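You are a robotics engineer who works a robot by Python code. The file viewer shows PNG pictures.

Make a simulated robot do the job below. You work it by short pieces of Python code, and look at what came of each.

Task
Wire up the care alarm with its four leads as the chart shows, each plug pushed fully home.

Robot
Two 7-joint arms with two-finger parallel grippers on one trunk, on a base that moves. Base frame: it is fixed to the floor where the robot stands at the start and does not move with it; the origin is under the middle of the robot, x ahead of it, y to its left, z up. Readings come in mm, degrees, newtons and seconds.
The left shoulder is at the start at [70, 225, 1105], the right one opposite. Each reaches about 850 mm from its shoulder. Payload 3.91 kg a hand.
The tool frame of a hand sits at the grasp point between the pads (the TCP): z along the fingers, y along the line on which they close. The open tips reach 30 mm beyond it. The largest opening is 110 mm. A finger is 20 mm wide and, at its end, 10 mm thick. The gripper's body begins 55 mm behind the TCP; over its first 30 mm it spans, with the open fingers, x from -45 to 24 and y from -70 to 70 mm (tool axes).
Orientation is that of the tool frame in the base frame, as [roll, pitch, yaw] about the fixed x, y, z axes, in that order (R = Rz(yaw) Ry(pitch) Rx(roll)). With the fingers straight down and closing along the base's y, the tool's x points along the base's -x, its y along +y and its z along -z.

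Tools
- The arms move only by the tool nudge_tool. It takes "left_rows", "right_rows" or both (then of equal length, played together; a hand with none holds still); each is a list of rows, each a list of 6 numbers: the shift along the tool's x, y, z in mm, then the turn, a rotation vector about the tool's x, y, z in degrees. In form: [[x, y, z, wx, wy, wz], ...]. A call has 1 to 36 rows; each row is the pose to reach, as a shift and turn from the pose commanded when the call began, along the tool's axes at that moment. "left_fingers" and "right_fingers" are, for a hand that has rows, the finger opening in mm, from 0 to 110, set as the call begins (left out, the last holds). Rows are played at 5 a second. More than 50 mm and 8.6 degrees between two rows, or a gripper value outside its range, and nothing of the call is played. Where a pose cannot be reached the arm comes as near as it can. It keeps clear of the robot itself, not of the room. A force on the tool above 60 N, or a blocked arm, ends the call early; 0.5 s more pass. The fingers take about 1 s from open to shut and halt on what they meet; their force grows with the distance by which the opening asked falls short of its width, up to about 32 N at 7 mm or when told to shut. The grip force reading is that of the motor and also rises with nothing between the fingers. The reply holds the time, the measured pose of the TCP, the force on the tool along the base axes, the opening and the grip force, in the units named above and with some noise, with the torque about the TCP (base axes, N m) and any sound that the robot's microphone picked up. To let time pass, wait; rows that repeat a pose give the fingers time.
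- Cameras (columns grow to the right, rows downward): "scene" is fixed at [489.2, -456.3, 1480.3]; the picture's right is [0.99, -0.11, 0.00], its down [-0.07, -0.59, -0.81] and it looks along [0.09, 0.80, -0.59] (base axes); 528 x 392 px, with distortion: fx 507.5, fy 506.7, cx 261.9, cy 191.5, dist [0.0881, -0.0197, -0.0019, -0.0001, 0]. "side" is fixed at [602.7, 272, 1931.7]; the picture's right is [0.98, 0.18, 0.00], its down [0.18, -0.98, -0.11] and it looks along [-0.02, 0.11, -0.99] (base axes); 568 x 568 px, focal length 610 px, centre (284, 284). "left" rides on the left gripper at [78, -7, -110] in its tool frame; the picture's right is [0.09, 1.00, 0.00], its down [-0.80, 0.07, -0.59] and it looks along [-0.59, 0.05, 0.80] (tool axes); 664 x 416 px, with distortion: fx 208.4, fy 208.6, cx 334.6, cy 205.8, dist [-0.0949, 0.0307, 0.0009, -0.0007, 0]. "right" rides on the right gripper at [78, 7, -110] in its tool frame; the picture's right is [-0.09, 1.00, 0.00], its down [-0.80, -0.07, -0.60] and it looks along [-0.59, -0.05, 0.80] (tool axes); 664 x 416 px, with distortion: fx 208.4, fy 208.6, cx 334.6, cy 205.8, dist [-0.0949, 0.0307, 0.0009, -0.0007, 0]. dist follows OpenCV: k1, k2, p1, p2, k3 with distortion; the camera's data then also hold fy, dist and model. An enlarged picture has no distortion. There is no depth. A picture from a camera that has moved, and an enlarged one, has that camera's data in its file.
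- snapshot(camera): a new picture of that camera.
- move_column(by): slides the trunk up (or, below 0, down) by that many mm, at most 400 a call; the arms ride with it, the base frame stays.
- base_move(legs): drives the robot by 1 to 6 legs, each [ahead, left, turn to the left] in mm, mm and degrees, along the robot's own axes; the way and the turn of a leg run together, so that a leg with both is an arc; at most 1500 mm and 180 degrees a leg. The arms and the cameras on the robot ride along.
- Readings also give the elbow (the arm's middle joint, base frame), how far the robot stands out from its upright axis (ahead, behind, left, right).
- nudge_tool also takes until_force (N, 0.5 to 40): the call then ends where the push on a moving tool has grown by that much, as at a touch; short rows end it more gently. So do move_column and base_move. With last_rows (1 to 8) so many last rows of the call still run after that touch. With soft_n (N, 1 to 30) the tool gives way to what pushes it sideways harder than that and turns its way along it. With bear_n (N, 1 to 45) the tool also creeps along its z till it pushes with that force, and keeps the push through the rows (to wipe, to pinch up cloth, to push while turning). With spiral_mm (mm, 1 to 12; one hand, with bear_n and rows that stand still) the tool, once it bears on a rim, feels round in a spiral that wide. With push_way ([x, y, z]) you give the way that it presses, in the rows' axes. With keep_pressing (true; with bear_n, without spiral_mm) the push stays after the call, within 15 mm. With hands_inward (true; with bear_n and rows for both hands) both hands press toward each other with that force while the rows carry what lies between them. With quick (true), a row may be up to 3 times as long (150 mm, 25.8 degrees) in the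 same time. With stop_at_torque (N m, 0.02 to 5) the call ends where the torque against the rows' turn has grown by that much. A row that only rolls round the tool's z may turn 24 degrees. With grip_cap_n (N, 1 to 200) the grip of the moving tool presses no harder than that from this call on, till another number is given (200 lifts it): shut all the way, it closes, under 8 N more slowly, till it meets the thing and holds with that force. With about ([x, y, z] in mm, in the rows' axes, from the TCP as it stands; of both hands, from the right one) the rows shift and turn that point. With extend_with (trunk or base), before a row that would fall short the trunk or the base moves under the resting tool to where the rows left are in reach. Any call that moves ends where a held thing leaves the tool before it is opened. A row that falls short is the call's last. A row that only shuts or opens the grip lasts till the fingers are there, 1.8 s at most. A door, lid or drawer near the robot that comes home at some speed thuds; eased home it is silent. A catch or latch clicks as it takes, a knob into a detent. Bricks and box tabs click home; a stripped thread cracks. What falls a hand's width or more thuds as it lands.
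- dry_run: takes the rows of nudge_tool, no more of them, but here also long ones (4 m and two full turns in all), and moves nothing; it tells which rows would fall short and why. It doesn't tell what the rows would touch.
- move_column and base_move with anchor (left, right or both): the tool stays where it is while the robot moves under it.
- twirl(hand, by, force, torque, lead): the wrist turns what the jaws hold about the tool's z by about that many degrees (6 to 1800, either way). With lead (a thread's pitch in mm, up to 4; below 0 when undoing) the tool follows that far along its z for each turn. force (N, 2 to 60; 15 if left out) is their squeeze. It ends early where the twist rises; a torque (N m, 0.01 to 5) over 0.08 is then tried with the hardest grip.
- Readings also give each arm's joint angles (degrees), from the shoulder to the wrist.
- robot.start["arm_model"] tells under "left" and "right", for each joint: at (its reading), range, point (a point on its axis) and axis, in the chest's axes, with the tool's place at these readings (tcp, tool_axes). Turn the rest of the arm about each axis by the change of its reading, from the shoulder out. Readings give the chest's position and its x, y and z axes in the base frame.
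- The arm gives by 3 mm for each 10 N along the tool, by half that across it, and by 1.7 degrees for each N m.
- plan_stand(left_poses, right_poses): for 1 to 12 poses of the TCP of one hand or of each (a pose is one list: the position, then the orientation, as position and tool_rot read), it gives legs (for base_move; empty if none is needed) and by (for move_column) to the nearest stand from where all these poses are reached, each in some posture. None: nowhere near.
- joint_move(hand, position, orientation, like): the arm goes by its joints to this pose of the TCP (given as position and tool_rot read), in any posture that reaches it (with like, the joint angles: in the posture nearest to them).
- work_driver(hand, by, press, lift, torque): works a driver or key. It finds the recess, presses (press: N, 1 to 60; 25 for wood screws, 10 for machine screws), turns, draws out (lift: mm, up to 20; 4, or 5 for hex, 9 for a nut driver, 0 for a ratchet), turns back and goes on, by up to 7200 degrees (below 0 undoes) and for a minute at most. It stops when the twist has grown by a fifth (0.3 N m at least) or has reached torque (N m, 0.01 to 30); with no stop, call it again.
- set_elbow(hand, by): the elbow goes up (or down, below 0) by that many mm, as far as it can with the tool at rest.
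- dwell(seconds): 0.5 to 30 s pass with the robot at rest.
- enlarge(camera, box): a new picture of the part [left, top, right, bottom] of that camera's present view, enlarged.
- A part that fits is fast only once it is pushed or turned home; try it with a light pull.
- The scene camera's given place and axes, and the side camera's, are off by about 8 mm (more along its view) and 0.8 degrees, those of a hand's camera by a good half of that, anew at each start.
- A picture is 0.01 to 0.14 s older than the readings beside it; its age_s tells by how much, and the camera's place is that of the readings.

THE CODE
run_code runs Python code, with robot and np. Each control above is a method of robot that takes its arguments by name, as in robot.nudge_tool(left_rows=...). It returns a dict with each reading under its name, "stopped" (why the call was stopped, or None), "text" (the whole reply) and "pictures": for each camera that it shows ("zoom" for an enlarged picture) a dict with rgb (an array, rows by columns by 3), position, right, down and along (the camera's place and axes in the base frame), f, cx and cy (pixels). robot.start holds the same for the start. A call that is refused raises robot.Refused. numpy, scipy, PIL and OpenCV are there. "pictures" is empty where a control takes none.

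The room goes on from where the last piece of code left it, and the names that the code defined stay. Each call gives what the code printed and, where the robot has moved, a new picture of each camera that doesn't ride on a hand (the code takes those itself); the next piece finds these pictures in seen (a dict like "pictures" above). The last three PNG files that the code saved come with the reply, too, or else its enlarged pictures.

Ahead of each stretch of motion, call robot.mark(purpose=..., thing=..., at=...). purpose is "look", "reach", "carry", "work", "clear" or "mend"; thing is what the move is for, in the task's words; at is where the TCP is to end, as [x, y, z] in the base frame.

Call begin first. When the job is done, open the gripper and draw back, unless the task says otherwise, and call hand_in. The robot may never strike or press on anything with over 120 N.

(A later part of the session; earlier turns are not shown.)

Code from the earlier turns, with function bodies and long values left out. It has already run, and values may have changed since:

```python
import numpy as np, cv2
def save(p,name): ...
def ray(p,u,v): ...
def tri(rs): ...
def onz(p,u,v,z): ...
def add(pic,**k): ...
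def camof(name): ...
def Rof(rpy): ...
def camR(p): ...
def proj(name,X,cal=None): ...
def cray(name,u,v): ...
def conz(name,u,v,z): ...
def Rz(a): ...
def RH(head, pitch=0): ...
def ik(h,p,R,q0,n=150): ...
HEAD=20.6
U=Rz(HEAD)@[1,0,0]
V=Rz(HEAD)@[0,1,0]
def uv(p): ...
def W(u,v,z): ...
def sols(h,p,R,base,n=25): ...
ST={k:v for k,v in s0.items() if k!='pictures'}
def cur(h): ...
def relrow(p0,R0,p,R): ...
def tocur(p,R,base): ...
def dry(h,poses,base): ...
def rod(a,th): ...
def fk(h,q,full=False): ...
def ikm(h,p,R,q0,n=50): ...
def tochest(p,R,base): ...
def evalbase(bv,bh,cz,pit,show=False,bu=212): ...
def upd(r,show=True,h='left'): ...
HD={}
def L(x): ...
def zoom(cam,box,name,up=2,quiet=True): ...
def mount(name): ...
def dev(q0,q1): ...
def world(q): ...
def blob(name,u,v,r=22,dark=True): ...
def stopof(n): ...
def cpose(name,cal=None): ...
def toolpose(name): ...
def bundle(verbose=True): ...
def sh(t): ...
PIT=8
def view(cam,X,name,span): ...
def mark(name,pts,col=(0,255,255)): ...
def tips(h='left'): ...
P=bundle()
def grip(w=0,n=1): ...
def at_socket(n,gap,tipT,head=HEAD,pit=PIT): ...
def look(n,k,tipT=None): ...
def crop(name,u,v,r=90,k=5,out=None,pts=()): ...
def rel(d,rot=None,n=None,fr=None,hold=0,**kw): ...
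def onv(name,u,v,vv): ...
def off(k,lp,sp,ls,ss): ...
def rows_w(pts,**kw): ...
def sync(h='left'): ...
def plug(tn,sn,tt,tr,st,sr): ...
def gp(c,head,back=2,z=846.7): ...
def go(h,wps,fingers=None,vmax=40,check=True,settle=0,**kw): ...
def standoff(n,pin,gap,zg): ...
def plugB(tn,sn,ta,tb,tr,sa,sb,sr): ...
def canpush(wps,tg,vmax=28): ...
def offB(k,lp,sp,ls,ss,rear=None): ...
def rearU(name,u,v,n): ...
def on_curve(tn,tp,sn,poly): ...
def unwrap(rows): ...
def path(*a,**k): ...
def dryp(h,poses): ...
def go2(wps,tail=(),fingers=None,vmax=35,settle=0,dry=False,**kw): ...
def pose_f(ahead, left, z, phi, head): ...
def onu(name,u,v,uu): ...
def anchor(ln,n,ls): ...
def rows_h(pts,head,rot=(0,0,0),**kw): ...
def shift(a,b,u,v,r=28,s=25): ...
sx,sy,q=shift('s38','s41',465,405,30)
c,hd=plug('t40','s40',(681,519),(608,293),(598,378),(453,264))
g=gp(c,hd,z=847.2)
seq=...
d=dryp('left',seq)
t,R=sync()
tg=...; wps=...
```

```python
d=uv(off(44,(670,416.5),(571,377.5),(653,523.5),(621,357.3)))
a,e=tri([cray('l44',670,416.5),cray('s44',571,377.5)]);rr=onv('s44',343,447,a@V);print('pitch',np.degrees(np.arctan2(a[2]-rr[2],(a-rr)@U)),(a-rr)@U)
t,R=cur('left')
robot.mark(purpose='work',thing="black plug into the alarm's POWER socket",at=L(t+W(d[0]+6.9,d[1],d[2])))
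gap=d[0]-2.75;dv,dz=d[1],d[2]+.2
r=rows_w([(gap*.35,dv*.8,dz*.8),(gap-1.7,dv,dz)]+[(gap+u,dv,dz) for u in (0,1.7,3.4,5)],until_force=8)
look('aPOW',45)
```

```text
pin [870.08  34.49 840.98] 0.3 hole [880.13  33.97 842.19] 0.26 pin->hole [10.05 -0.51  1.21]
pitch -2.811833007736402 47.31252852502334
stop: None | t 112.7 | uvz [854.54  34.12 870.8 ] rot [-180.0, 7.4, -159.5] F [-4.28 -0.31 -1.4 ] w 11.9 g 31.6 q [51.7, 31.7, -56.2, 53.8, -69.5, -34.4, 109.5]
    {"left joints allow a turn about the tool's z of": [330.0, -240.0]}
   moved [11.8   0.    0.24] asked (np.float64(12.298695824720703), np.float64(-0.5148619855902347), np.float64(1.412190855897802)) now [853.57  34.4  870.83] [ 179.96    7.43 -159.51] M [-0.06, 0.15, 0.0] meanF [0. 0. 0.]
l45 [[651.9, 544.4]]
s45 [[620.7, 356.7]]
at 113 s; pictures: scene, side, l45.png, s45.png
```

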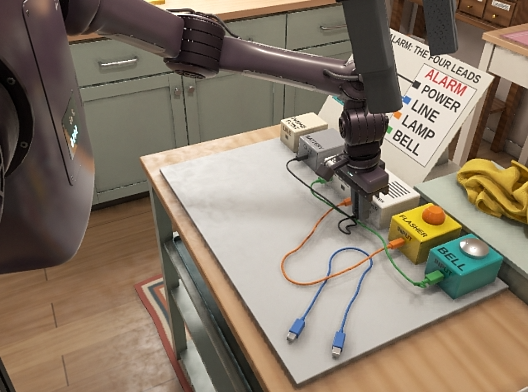

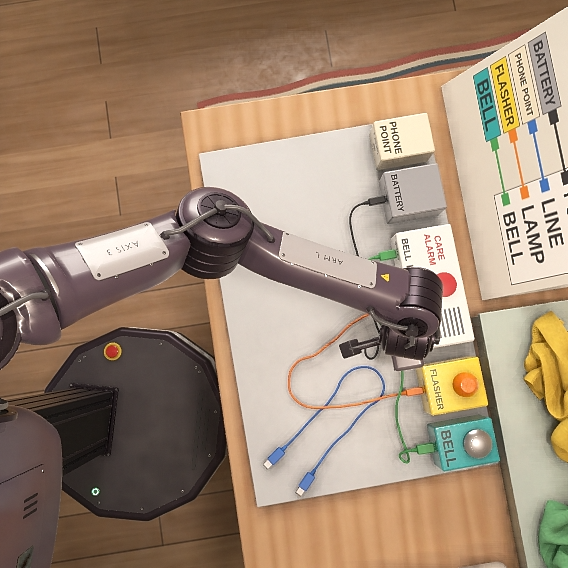

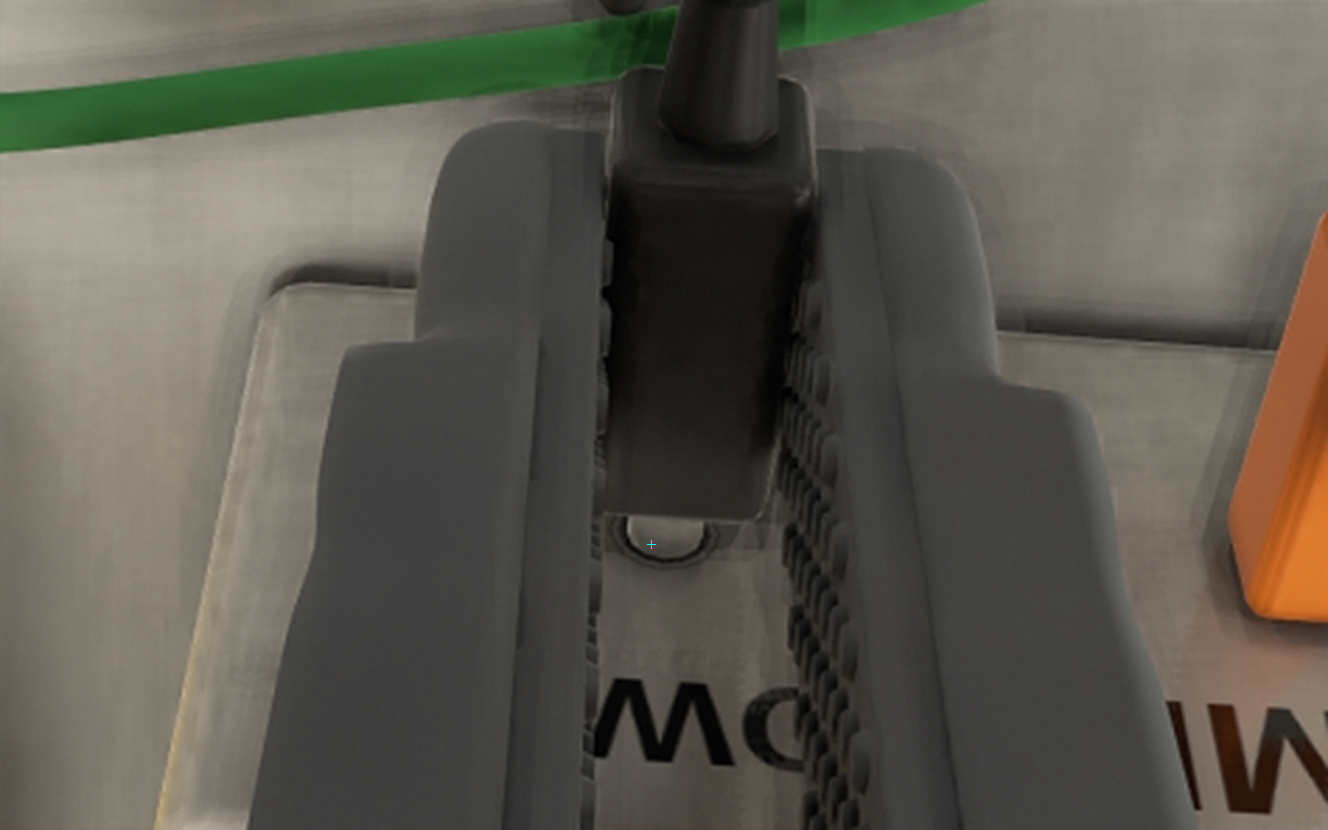

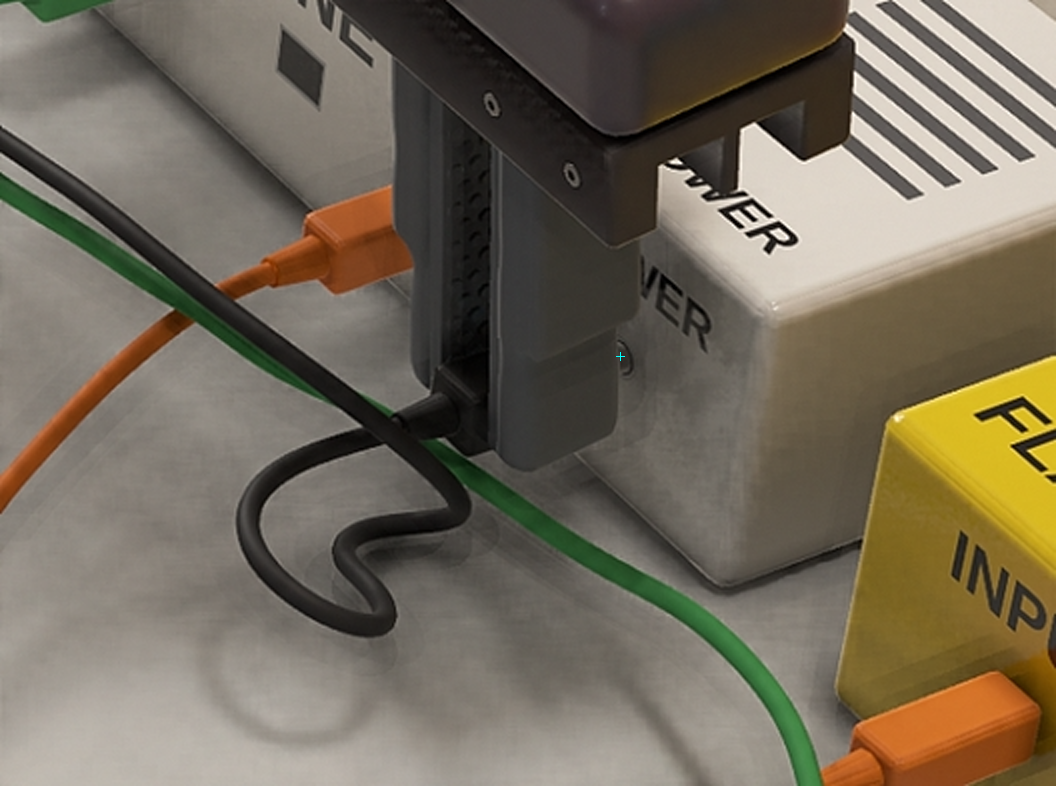

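```python
sx,sy,q=shift('s44','s45',385,432,26,80);rearU('s45',343+sx,447+sy,'aPOW');print(q)
r=rows_h([(u,0,0) for u in (1,2.6,4.2,5.8,7.4,8.8,10,11)],P['aPOW'],rot=(0,-2.3,0),until_force=14)
look('aPOW',46)
sx,sy,q=shift('s44','s46',385,432,26,105);print(sx,sy,q);rearU('s46',343+sx,447+sy,'aPOW')
```

```text
aPOW rear to face 46.6 dz 1.93
0.99
stop: None | t 114.4 | uvz [858.87  33.13 869.5 ] rot [179.9, 9.5, -159.8] F [-12.58   0.35   2.2 ] w 11.9 g 32.9 q [51.5, 31.9, -56.7, 53.9, -66.8, -34.8, 108.0]
    {"left joints allow a turn about the tool's z of": [330.0, -230.0], 'heard': 'snap'}
   moved [ 4.95 -0.67 -1.17] now [858.52  33.73 869.66] [ 179.83    9.41 -159.78] M [-0.09, 0.33, 0.0]
l46 [[646.0, 545.5]]
s46 [[620.7, 356.7]]
86.88 -27.29 0.99
aPOW rear to face 39.99 dz 0.67
at 114 s; pictures: scene, side, l46.png, s46.png
```

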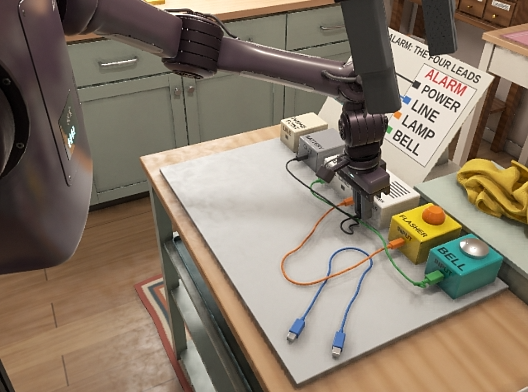

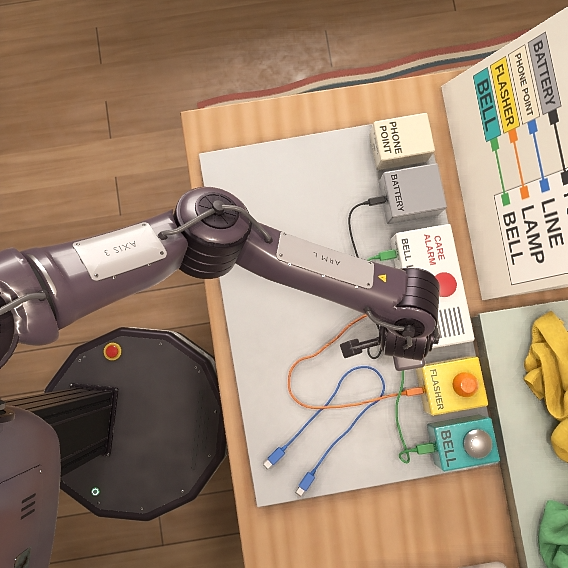

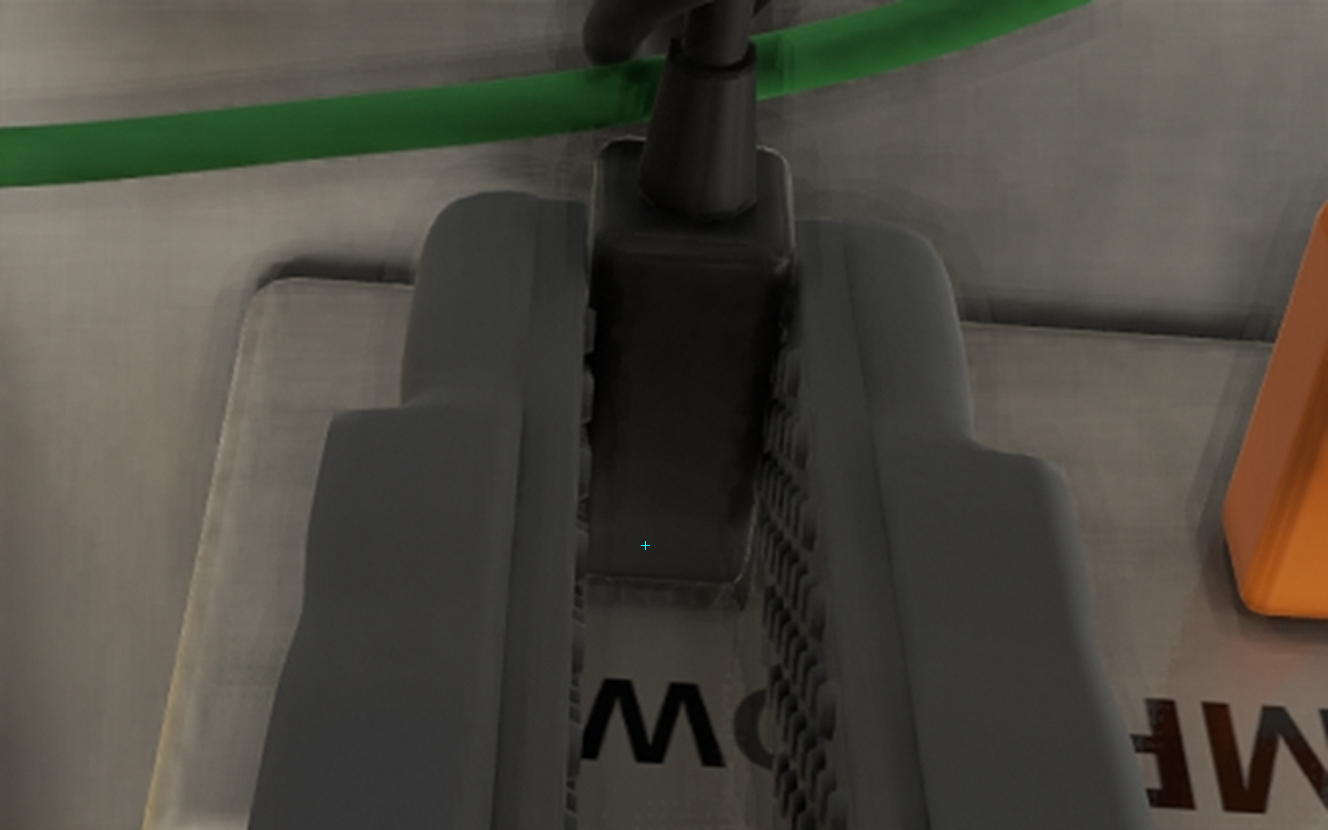

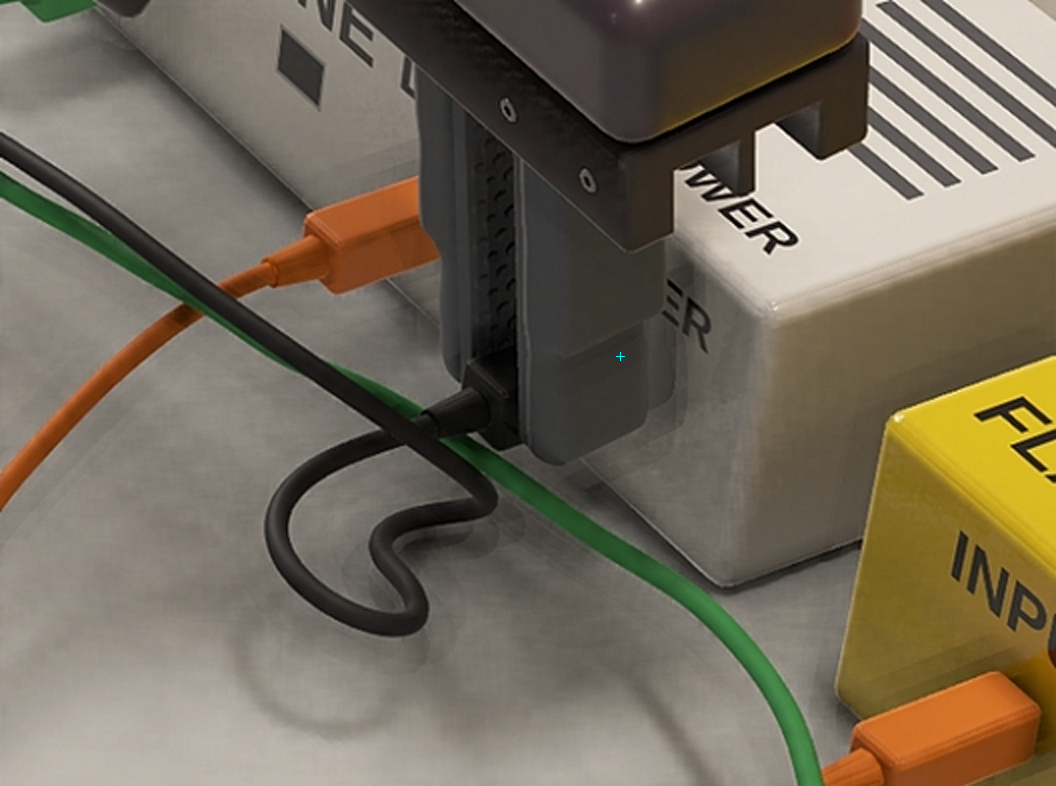

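```python
r=rows_w([(-3.5,0,0),(-7.3,0,0),(-7.3,0,0),(-7.3,0,0)])
view('scene',P['aPOW']-20*U,'s47',90);print(shift('s46','s47',470,412,26))
view('side',W(660,-120,820),'t48',300);view('scene',W(650,-140,820),'s48',230);view('scene',W(820,150,835),'s48b',260)
```

```text
stop: None | t 115.4 | uvz [858.56  33.14 869.3 ] rot [179.9, 10.0, -159.5] F [ 2.16 -0.49 -2.6 ] w 11.8 g 31.6 q [50.5, 33.0, -56.4, 56.5, -66.6, -35.4, 109.2]
    {'left_mean force': [0.42, -0.15, -1.94], 'right_mean force': [-0.02, -0.45, 0.03], "left joints allow a turn about the tool's z of": [330.0, -230.0]}
   moved [ 0.16 -0.29  0.5 ] asked (-7.3, 0, 0) now [858.67  33.43 870.16] [ 179.9    10.03 -159.54] M [-0.04, 0.05, -0.03] meanF [ 0.34 -0.29 -1.94]
(0.47, 2.06, 0.99)
at 115 s; pictures: scene, side, t48.png, s48.png, s48b.png
```

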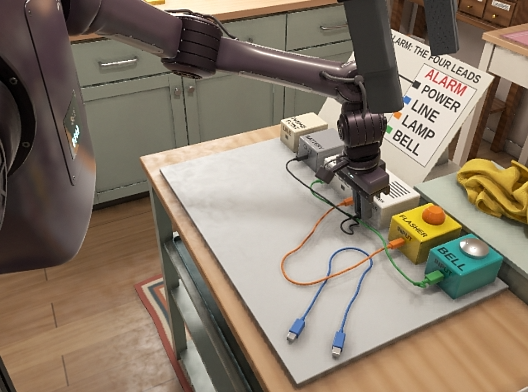

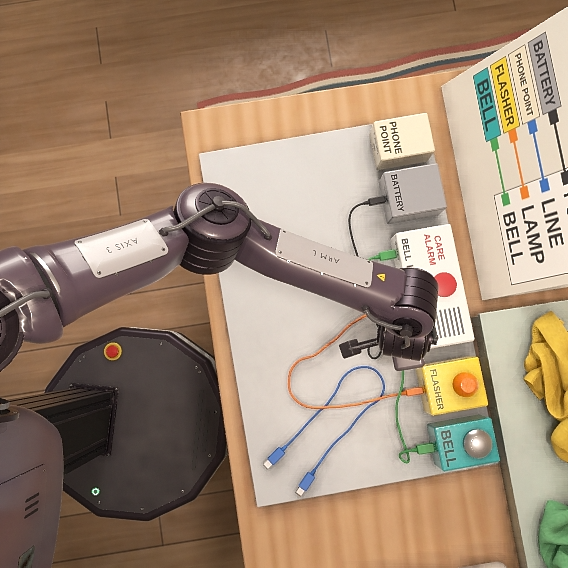

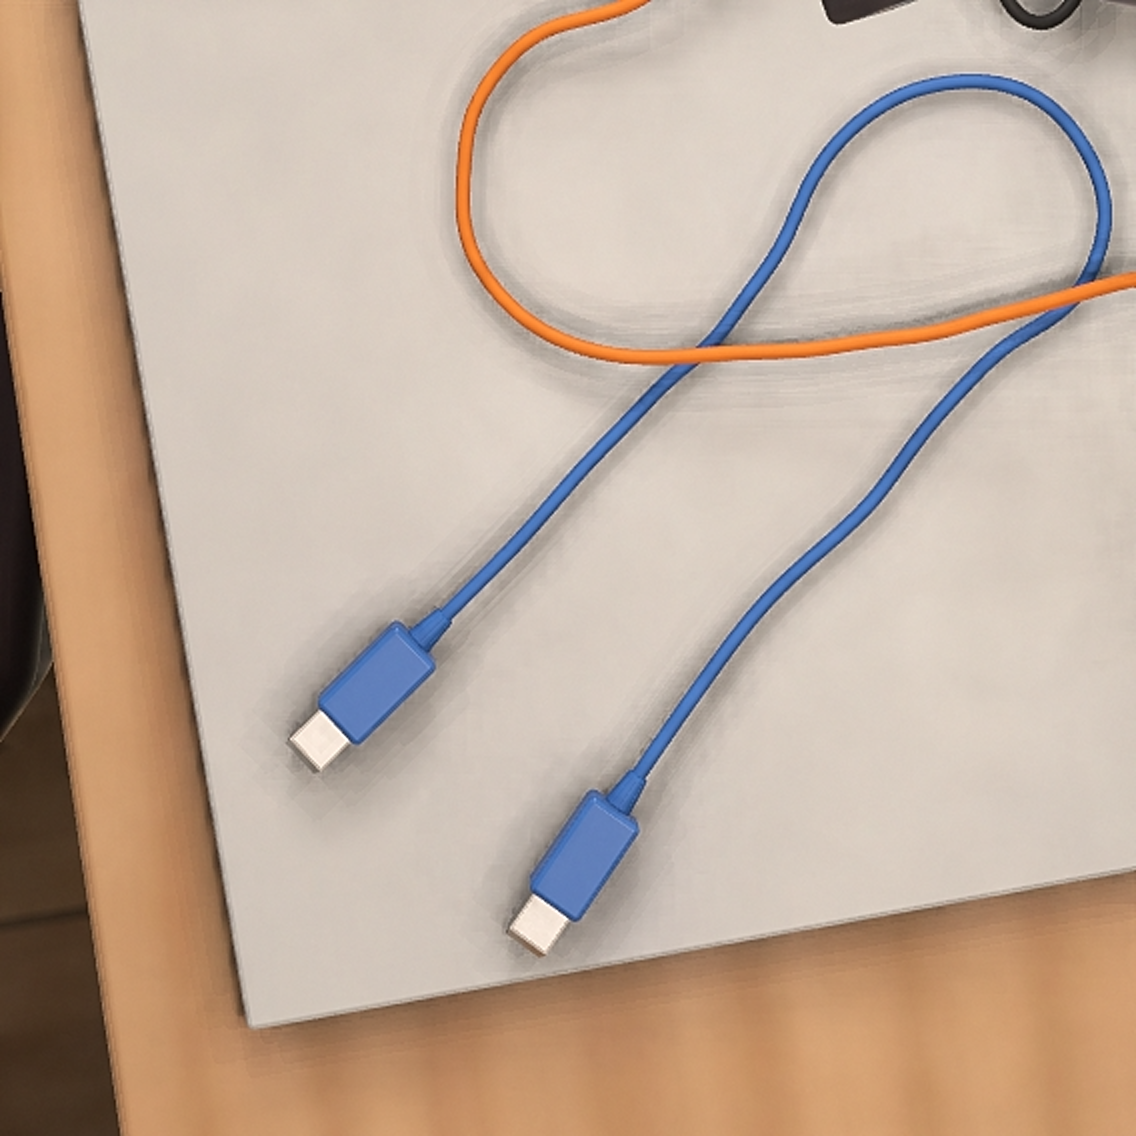

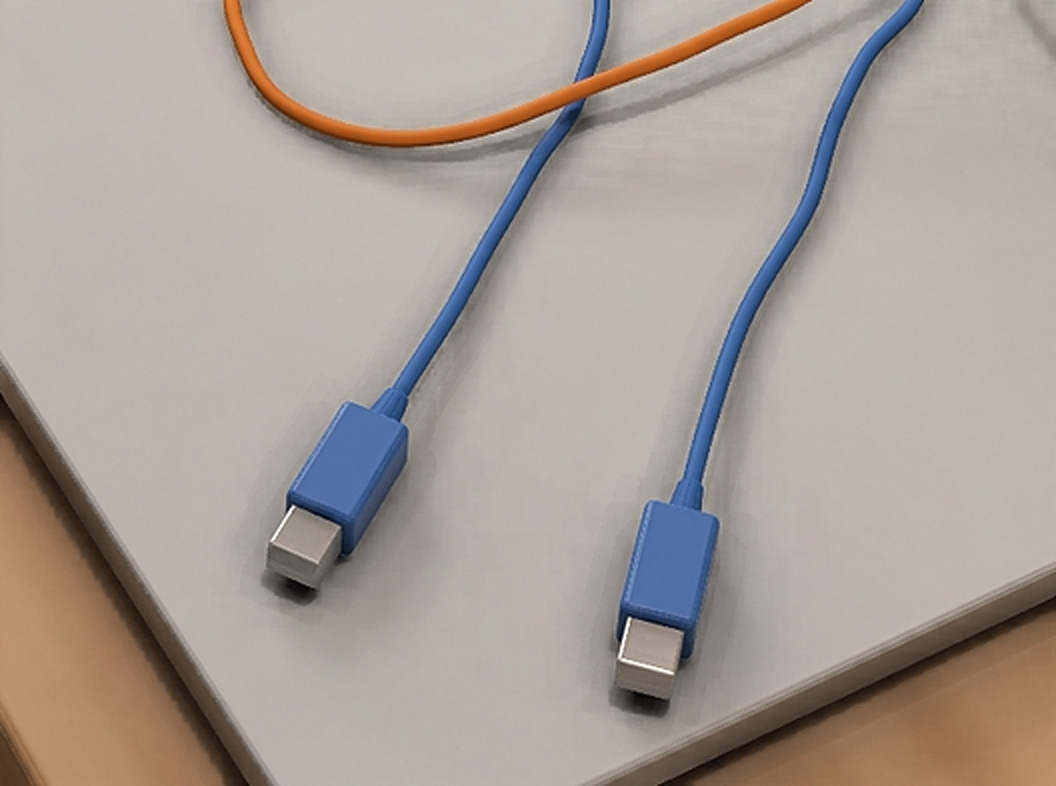

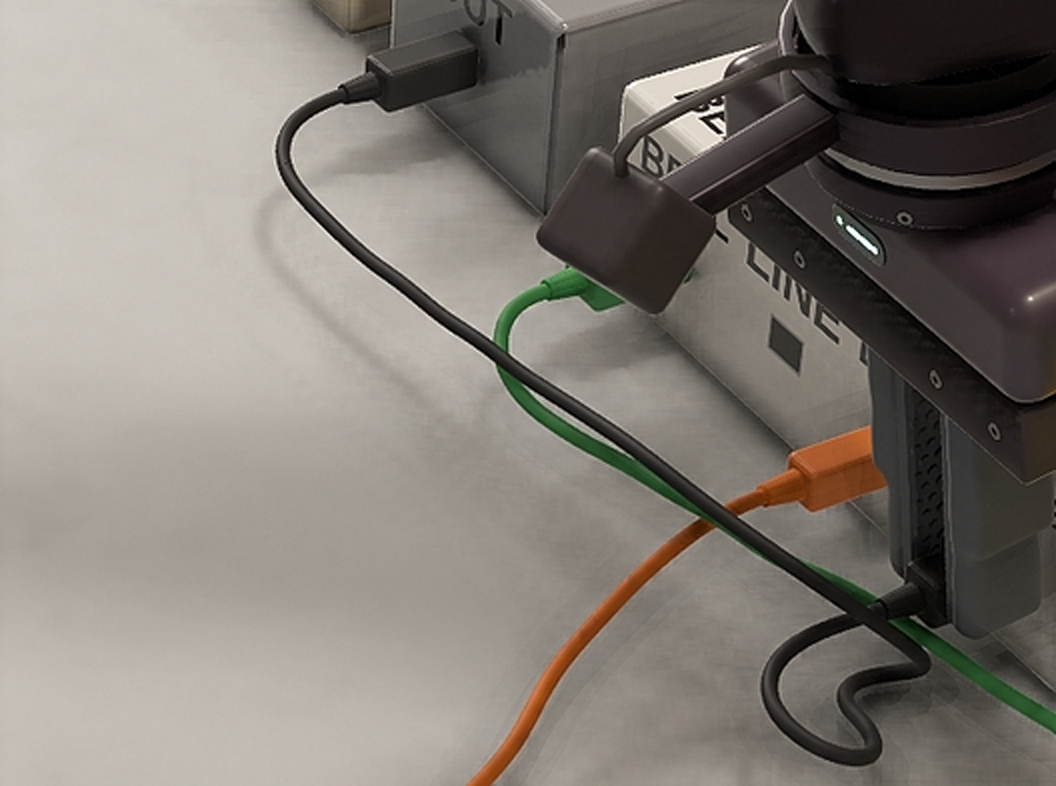

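```python
c,hd=plugB('t48','s48',(510,925),(543,948),(639,774),(621,658),(674,672),(691,485));print(uv(c),hd)
cB1,hB1=plugB('t48','s48',(291,738),(321,767),(447,615),(269,547),(316,566),(399,393));print(uv(cB1),hB1)
g=gp(c,hd,z=846.6);t,R=cur('left');HD['left']=HEAD
wps=[(t+[0,0,34]-2*U,HEAD-2,PIT),(W(770,-60,910),-40,PIT),(g+[0,0,40],hd+3,PIT),(g+[0,0,16],hd,PIT),(g,hd,PIT)]
tg=standoff('aLINE',12.6,4,846)
seq=[(p,RH(a,b)) for p,a,b in wps]+[(g+[0,0,40],RH(hd+5,PIT)),(W(720,-60,940),RH(-55,PIT)),(W(800,110,930),RH(10,PIT)),(tg-5*U+[0,0,15],RH(HEAD,PIT)),(tg+25*U,RH(HEAD,PIT))]
d=dryp('left',seq);print(d)
if 'every row' in d and go2(wps,dry=True,vmax=38):
    robot.mark(purpose='clear',thing="black plug in the alarm's POWER socket",at=L(t+[0,0,34]))
    grip(27);sync()
    robot.mark(purpose='reach',thing='blue lead, alarm-end plug',at=L(g))
    r=go2(wps,vmax=38)
    view('left',c+Rz(hd)@[10,0,0],'l49',90);view('side',W(830,130,835),'t49',260);view('scene',W(830,130,835),'s49',230)
```

```text
a [ 628.91 -206.82  821.83] b [ 636.54 -214.24  821.53] rear [ 668.77 -175.19  818.45] [0.4 0.4 0.6 0.6 0.1 0.1] len 50.47496721080097
[ 650.92 -192.69  818.5 ] -114.96475571937543
a [ 580.05 -149.78  820.52] b [ 586.47 -158.44  820.47] rear [ 626.1  -125.97  819.02] [0.1 0.1 0.2 0.2 0.1 0.1] len 51.25855372877424
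[ 605.21 -139.69  818.5 ] -126.10017208630406
every row is in reach
21 every row is in reach
stop: None | t 116.5 | uvz [858.56  34.   871.5 ] rot [-180.0, 10.0, -159.5] F [ 0.49  0.46 -0.1 ] w 26.8 g 0.0 q [50.5, 33.1, -56.3, 56.6, -66.7, -35.3, 109.3]
    {'left_mean force': [0.68, -0.1, -1.09], 'right_mean force': [0.18, 0.22, 0.18], "left joints allow a turn about the tool's z of": [330.0, -230.0]}
stop: None | t 121.6 | uvz [ 654.15 -188.08  845.  ] rot [179.8, 7.6, 64.9] F [-0.39 -0.18  1.2 ] w 26.8 g 0.1 q [60.3, 13.6, -90.0, 67.8, -68.5, -16.7, 18.9]
    {"left joints allow a turn about the tool's z of": [230.0, -200.0]}
   at [ 654.66 -188.19  844.93] aim [ 654.83 -188.86  846.6 ]
at 122 s; pictures: scene, side, l49.png, t49.png, s49.png
```

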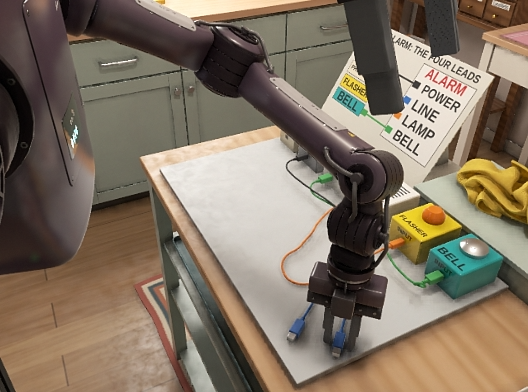

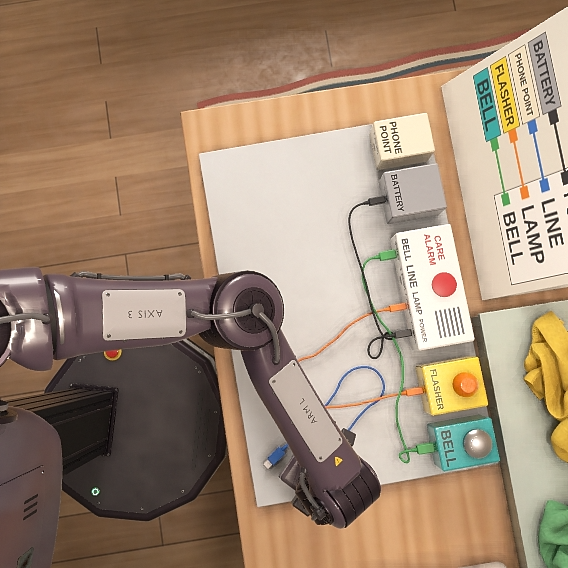

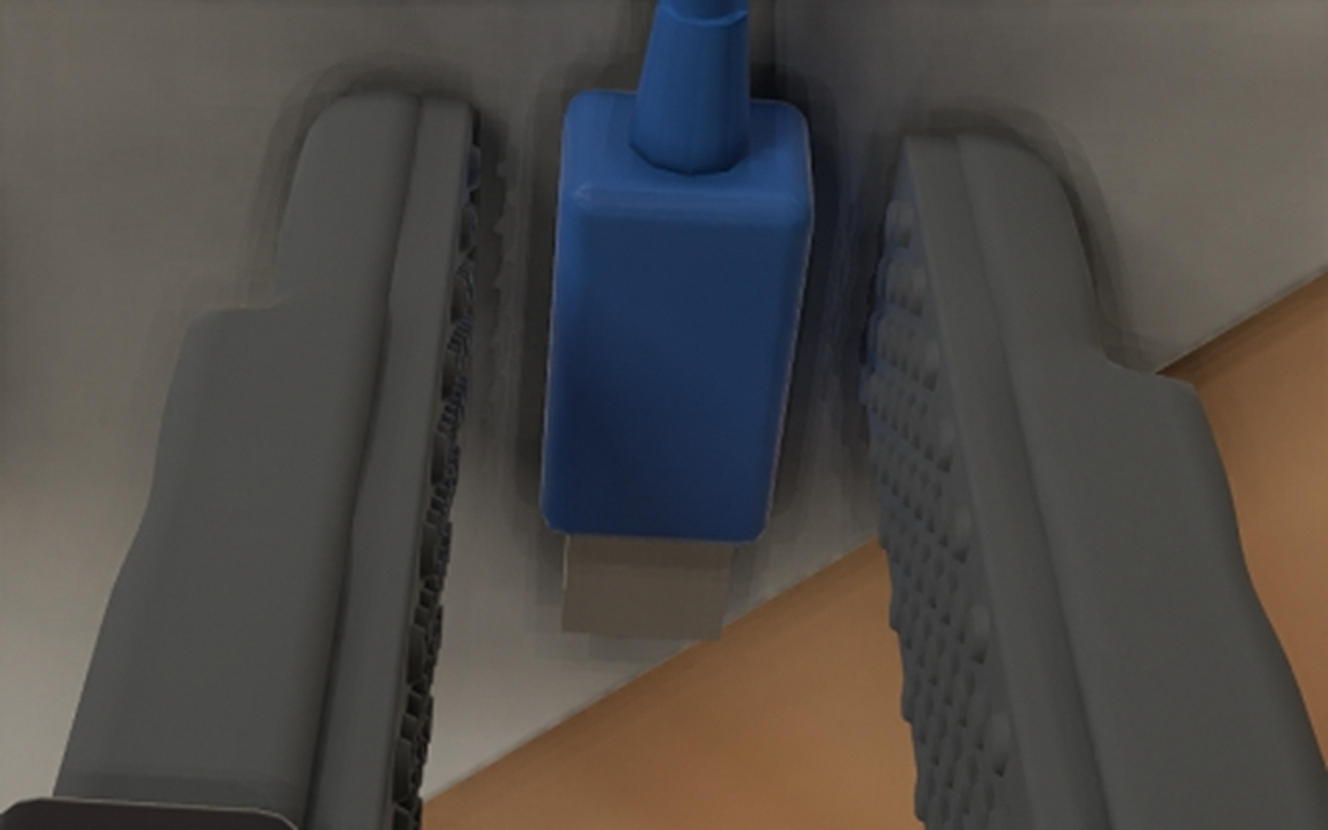

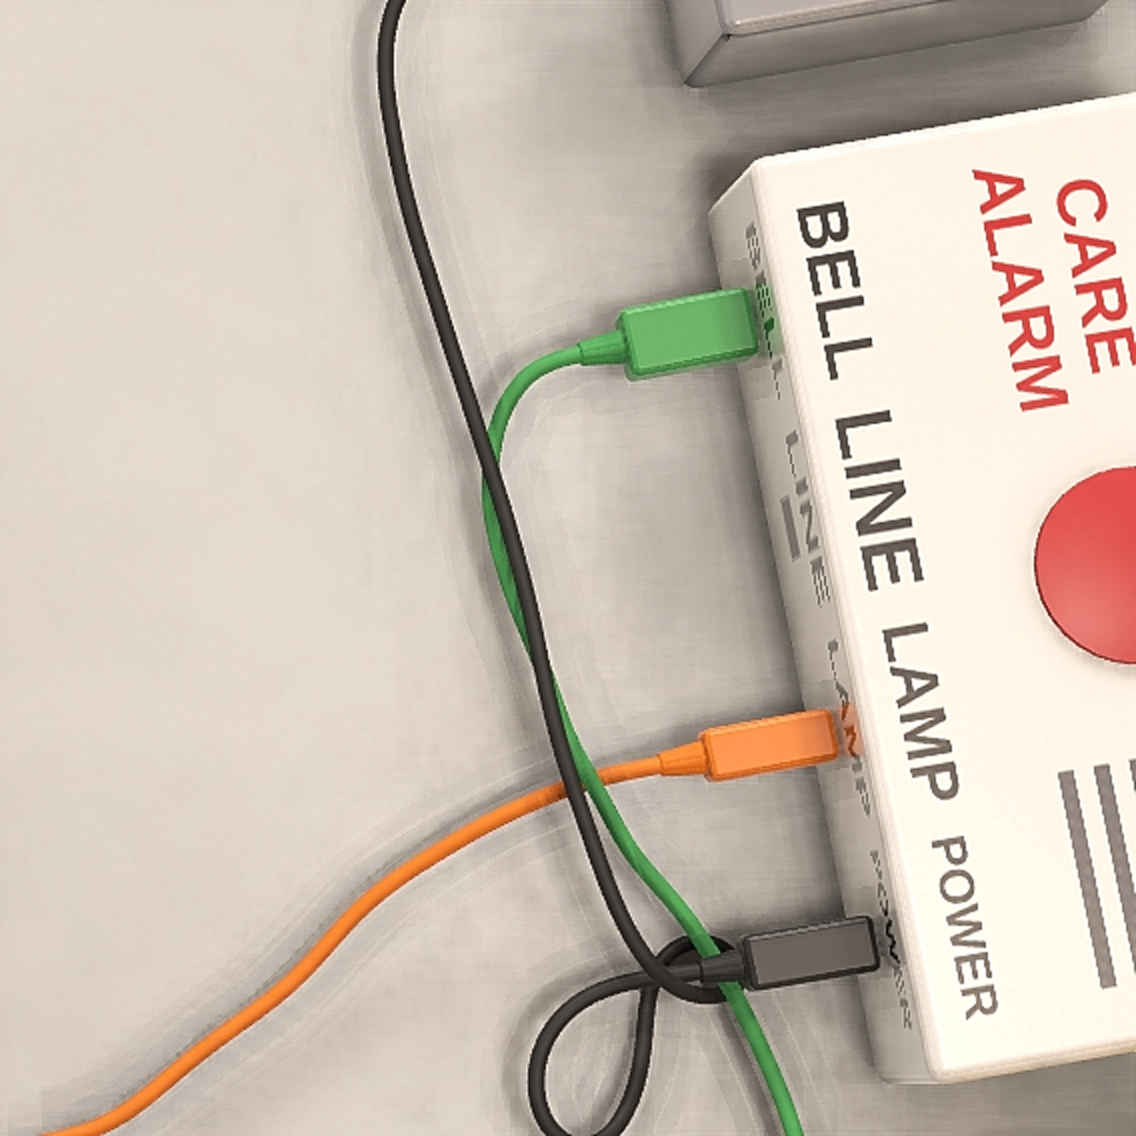

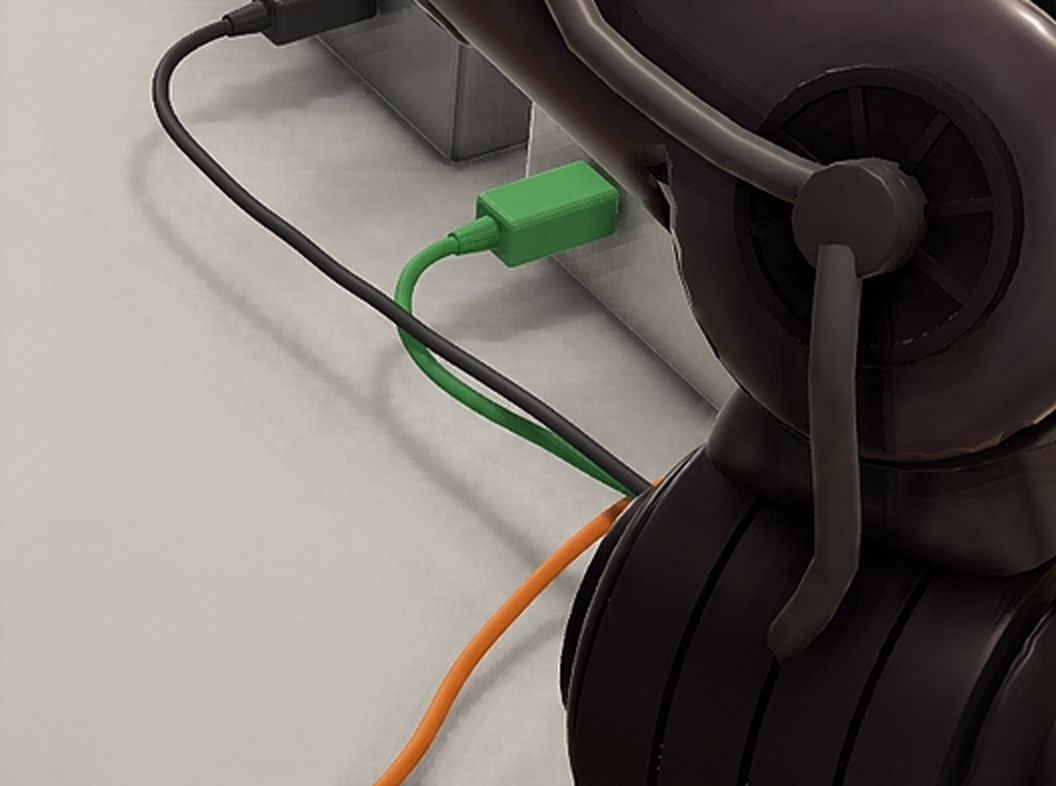

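```python
r=upd(robot.nudge_tool(left_rows=[[0,0,-.6,0,0,0]]*4,left_fingers=0));t,R=sync();print(uv(t))
if 14<ST['left_width']<15.6 and ST['left_grasp_force']>25:
    tg=standoff('aLINE',12.6,5,t[2]-.3)
    wps=[(t+W(2,4,36),hd+5,PIT),(W(690,-70,930),-60,PIT),(W(760,95,925),-2,PIT),(tg-12*U+[0,0,26],HEAD-1,PIT),(tg-5*U+[0,0,3],HEAD,PIT),(tg,HEAD,PIT)]
    if canpush(wps,tg):
        robot.mark(purpose='carry',thing="blue plug to the alarm's LINE socket",at=L(tg))
        r=go('left',wps,vmax=28,settle=1)
        look('aLINE',50)
```

```text
stop: None | t 123.0 | uvz [ 654.33 -187.62  845.2 ] rot [-180.0, 7.7, 64.9] F [ 1.16 -0.33  1.4 ] w 14.8 g 31.8 q [60.3, 13.7, -90.0, 67.8, -68.5, -16.6, 18.9]
    {'left_mean force': [0.11, 0.41, -0.2], 'right_mean force': [0.02, 0.27, 0.12], "left joints allow a turn about the tool's z of": [230.0, -200.0]}
[ 654.79 -187.7   845.09]
21 every row is in reach
stop: None | t 128.4 | uvz [840.85 129.   868.8 ] rot [-179.9, 8.2, -159.3] F [ 0.2   0.25 -0.2 ] w 14.9 g 32.0 q [56.4, 47.9, -74.9, 64.1, -62.6, -18.3, 113.9]
    {"left joints allow a turn about the tool's z of": [320.0, -320.0]}
   at [840.59 129.1  868.66] aim [841.11 129.41 869.09]
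l50 [[649.4, 527.2]]
s50 [[622.1, 364.8]]
at 128 s; pictures: scene, side, l50.png, s50.png
```

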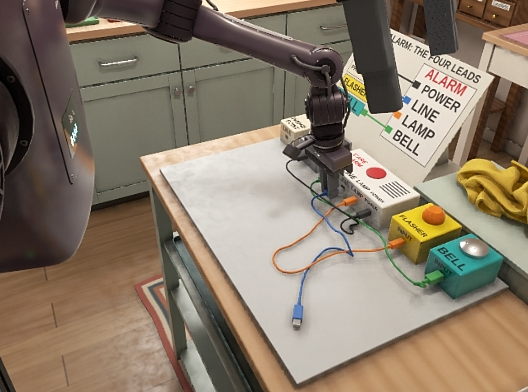

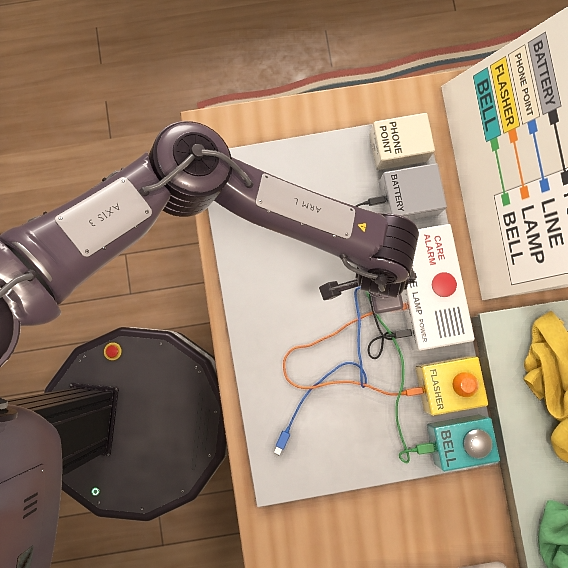

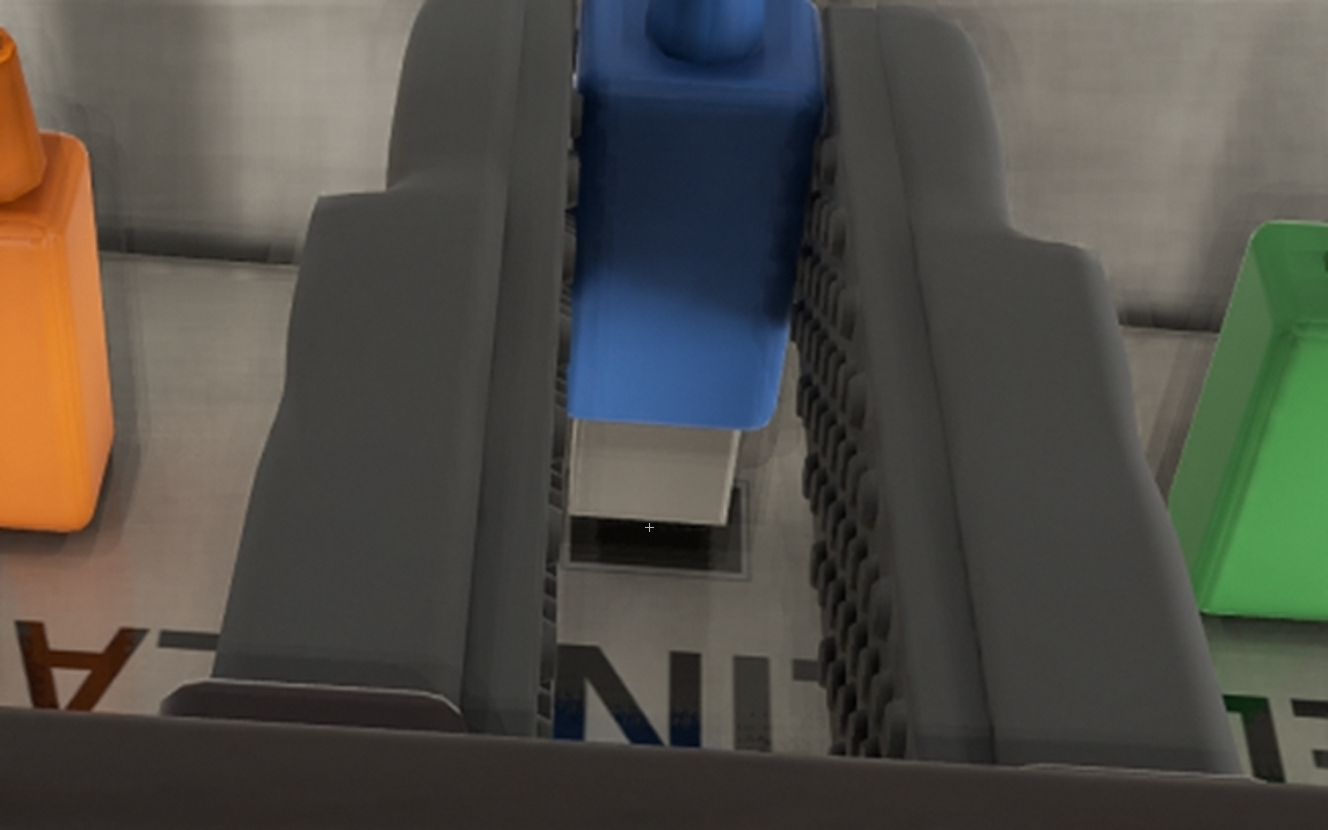

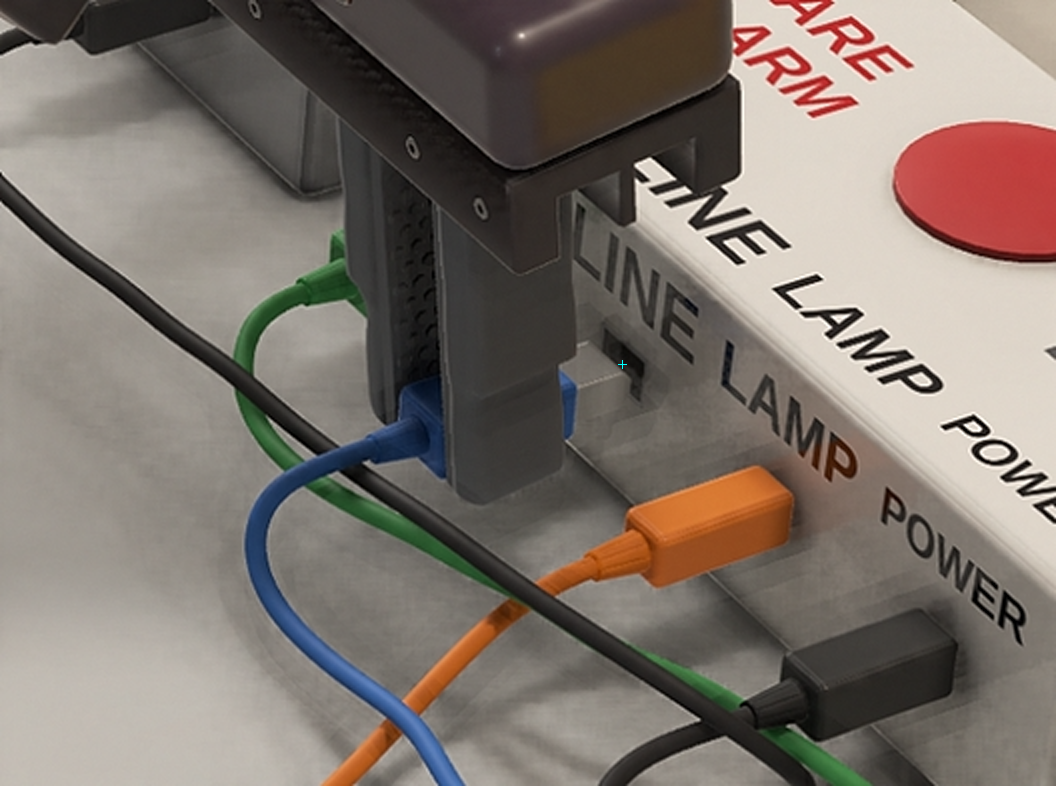

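```python
crop('s50',610,370,58,8);crop('l50',655,515,130,4)
```

```text
s50 origin 552 326 scale 8
l50 origin 525 417 scale 4
at 128 s; pictures: s50_c.png, l50_c.png
```

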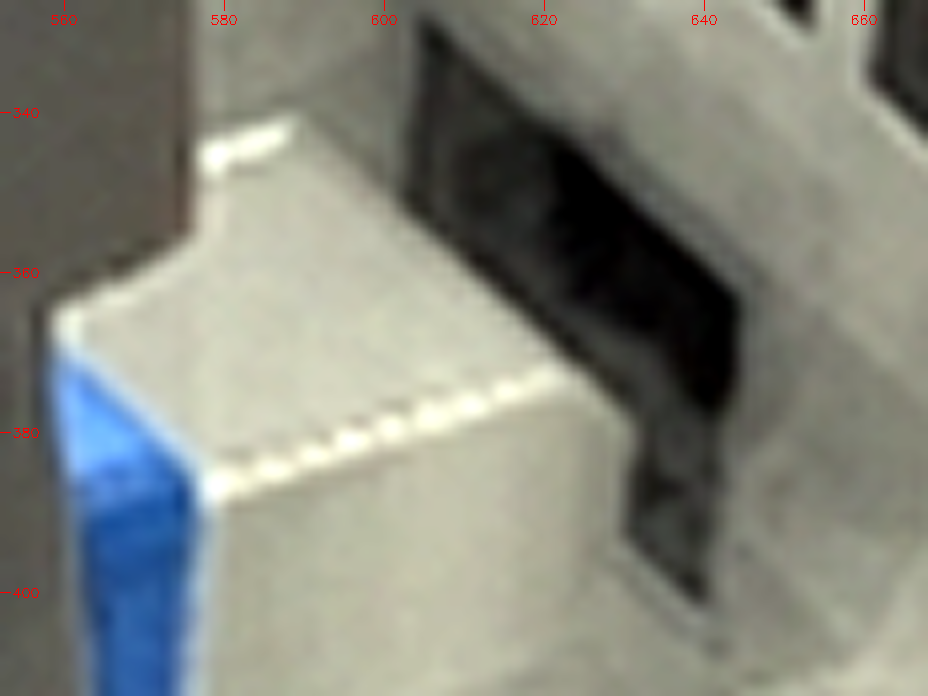

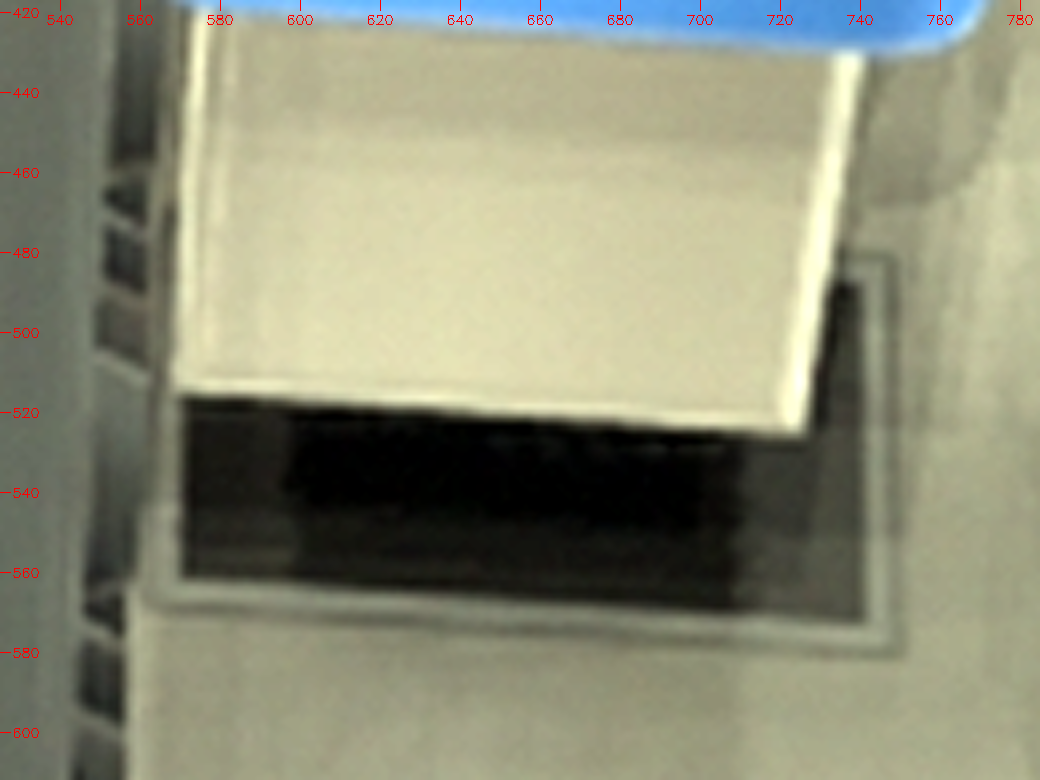

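```python
d=offB(50,[(567.5,515),(726.5,525.5)],[(623.5,372.5),(589,340.5)],[(570,561),(741.5,573)],[(644.5,363.5),(604.5,327.5)],rear=(372,447))
t,R=cur('left')
robot.mark(purpose='work',thing="blue plug into the alarm's LINE socket",at=L(t+W(d[0]+10.6,d[1],d[2])))
gap=d[0]-2;dv,dz=d[1]-.25,d[2]+.1
r=rows_w([(gap*.3,dv*.8,dz*.8),(gap-1,dv,dz)]+[(gap+u,dv,dz) for u in (.5,2,3.5,5)],until_force=9)
look('aLINE',51);crop('l51',655,520,130,4)
```

```text
[875.68 123.27 846.44] 0.03
   [876.25 135.23 845.92] 0.09
   [880.68 123.77 846.52] 0.08
   [880.8  136.85 846.42] 0.07
rear [824.93 129.25 842.31] pitch -0.14938043971701262
head->socket [ 4.77  1.06 -0.21]
stop: None | t 129.9 | uvz [848.27 130.27 868.5 ] rot [-179.9, 8.1, -159.3] F [-1.45  0.12  0.2 ] w 14.9 g 32.1 q [57.1, 46.6, -74.9, 61.4, -62.7, -17.7, 112.6]
    {"left joints allow a turn about the tool's z of": [320.0, -320.0]}
   moved [ 7.    0.57 -0.22] asked (np.float64(7.773294884564793), np.float64(0.811044522997868), np.float64(-0.10809010226037116)) now [847.59 129.67 868.44] [-179.93    8.07 -159.3 ] M [-0.05, 0.03, 0.01] meanF [0. 0. 0.]
l51 [[646.1, 535.4]]
s51 [[622.1, 364.8]]
l51 origin 525 422 scale 4
at 130 s; pictures: scene, side, l51.png, s51.png, l51_c.png
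```

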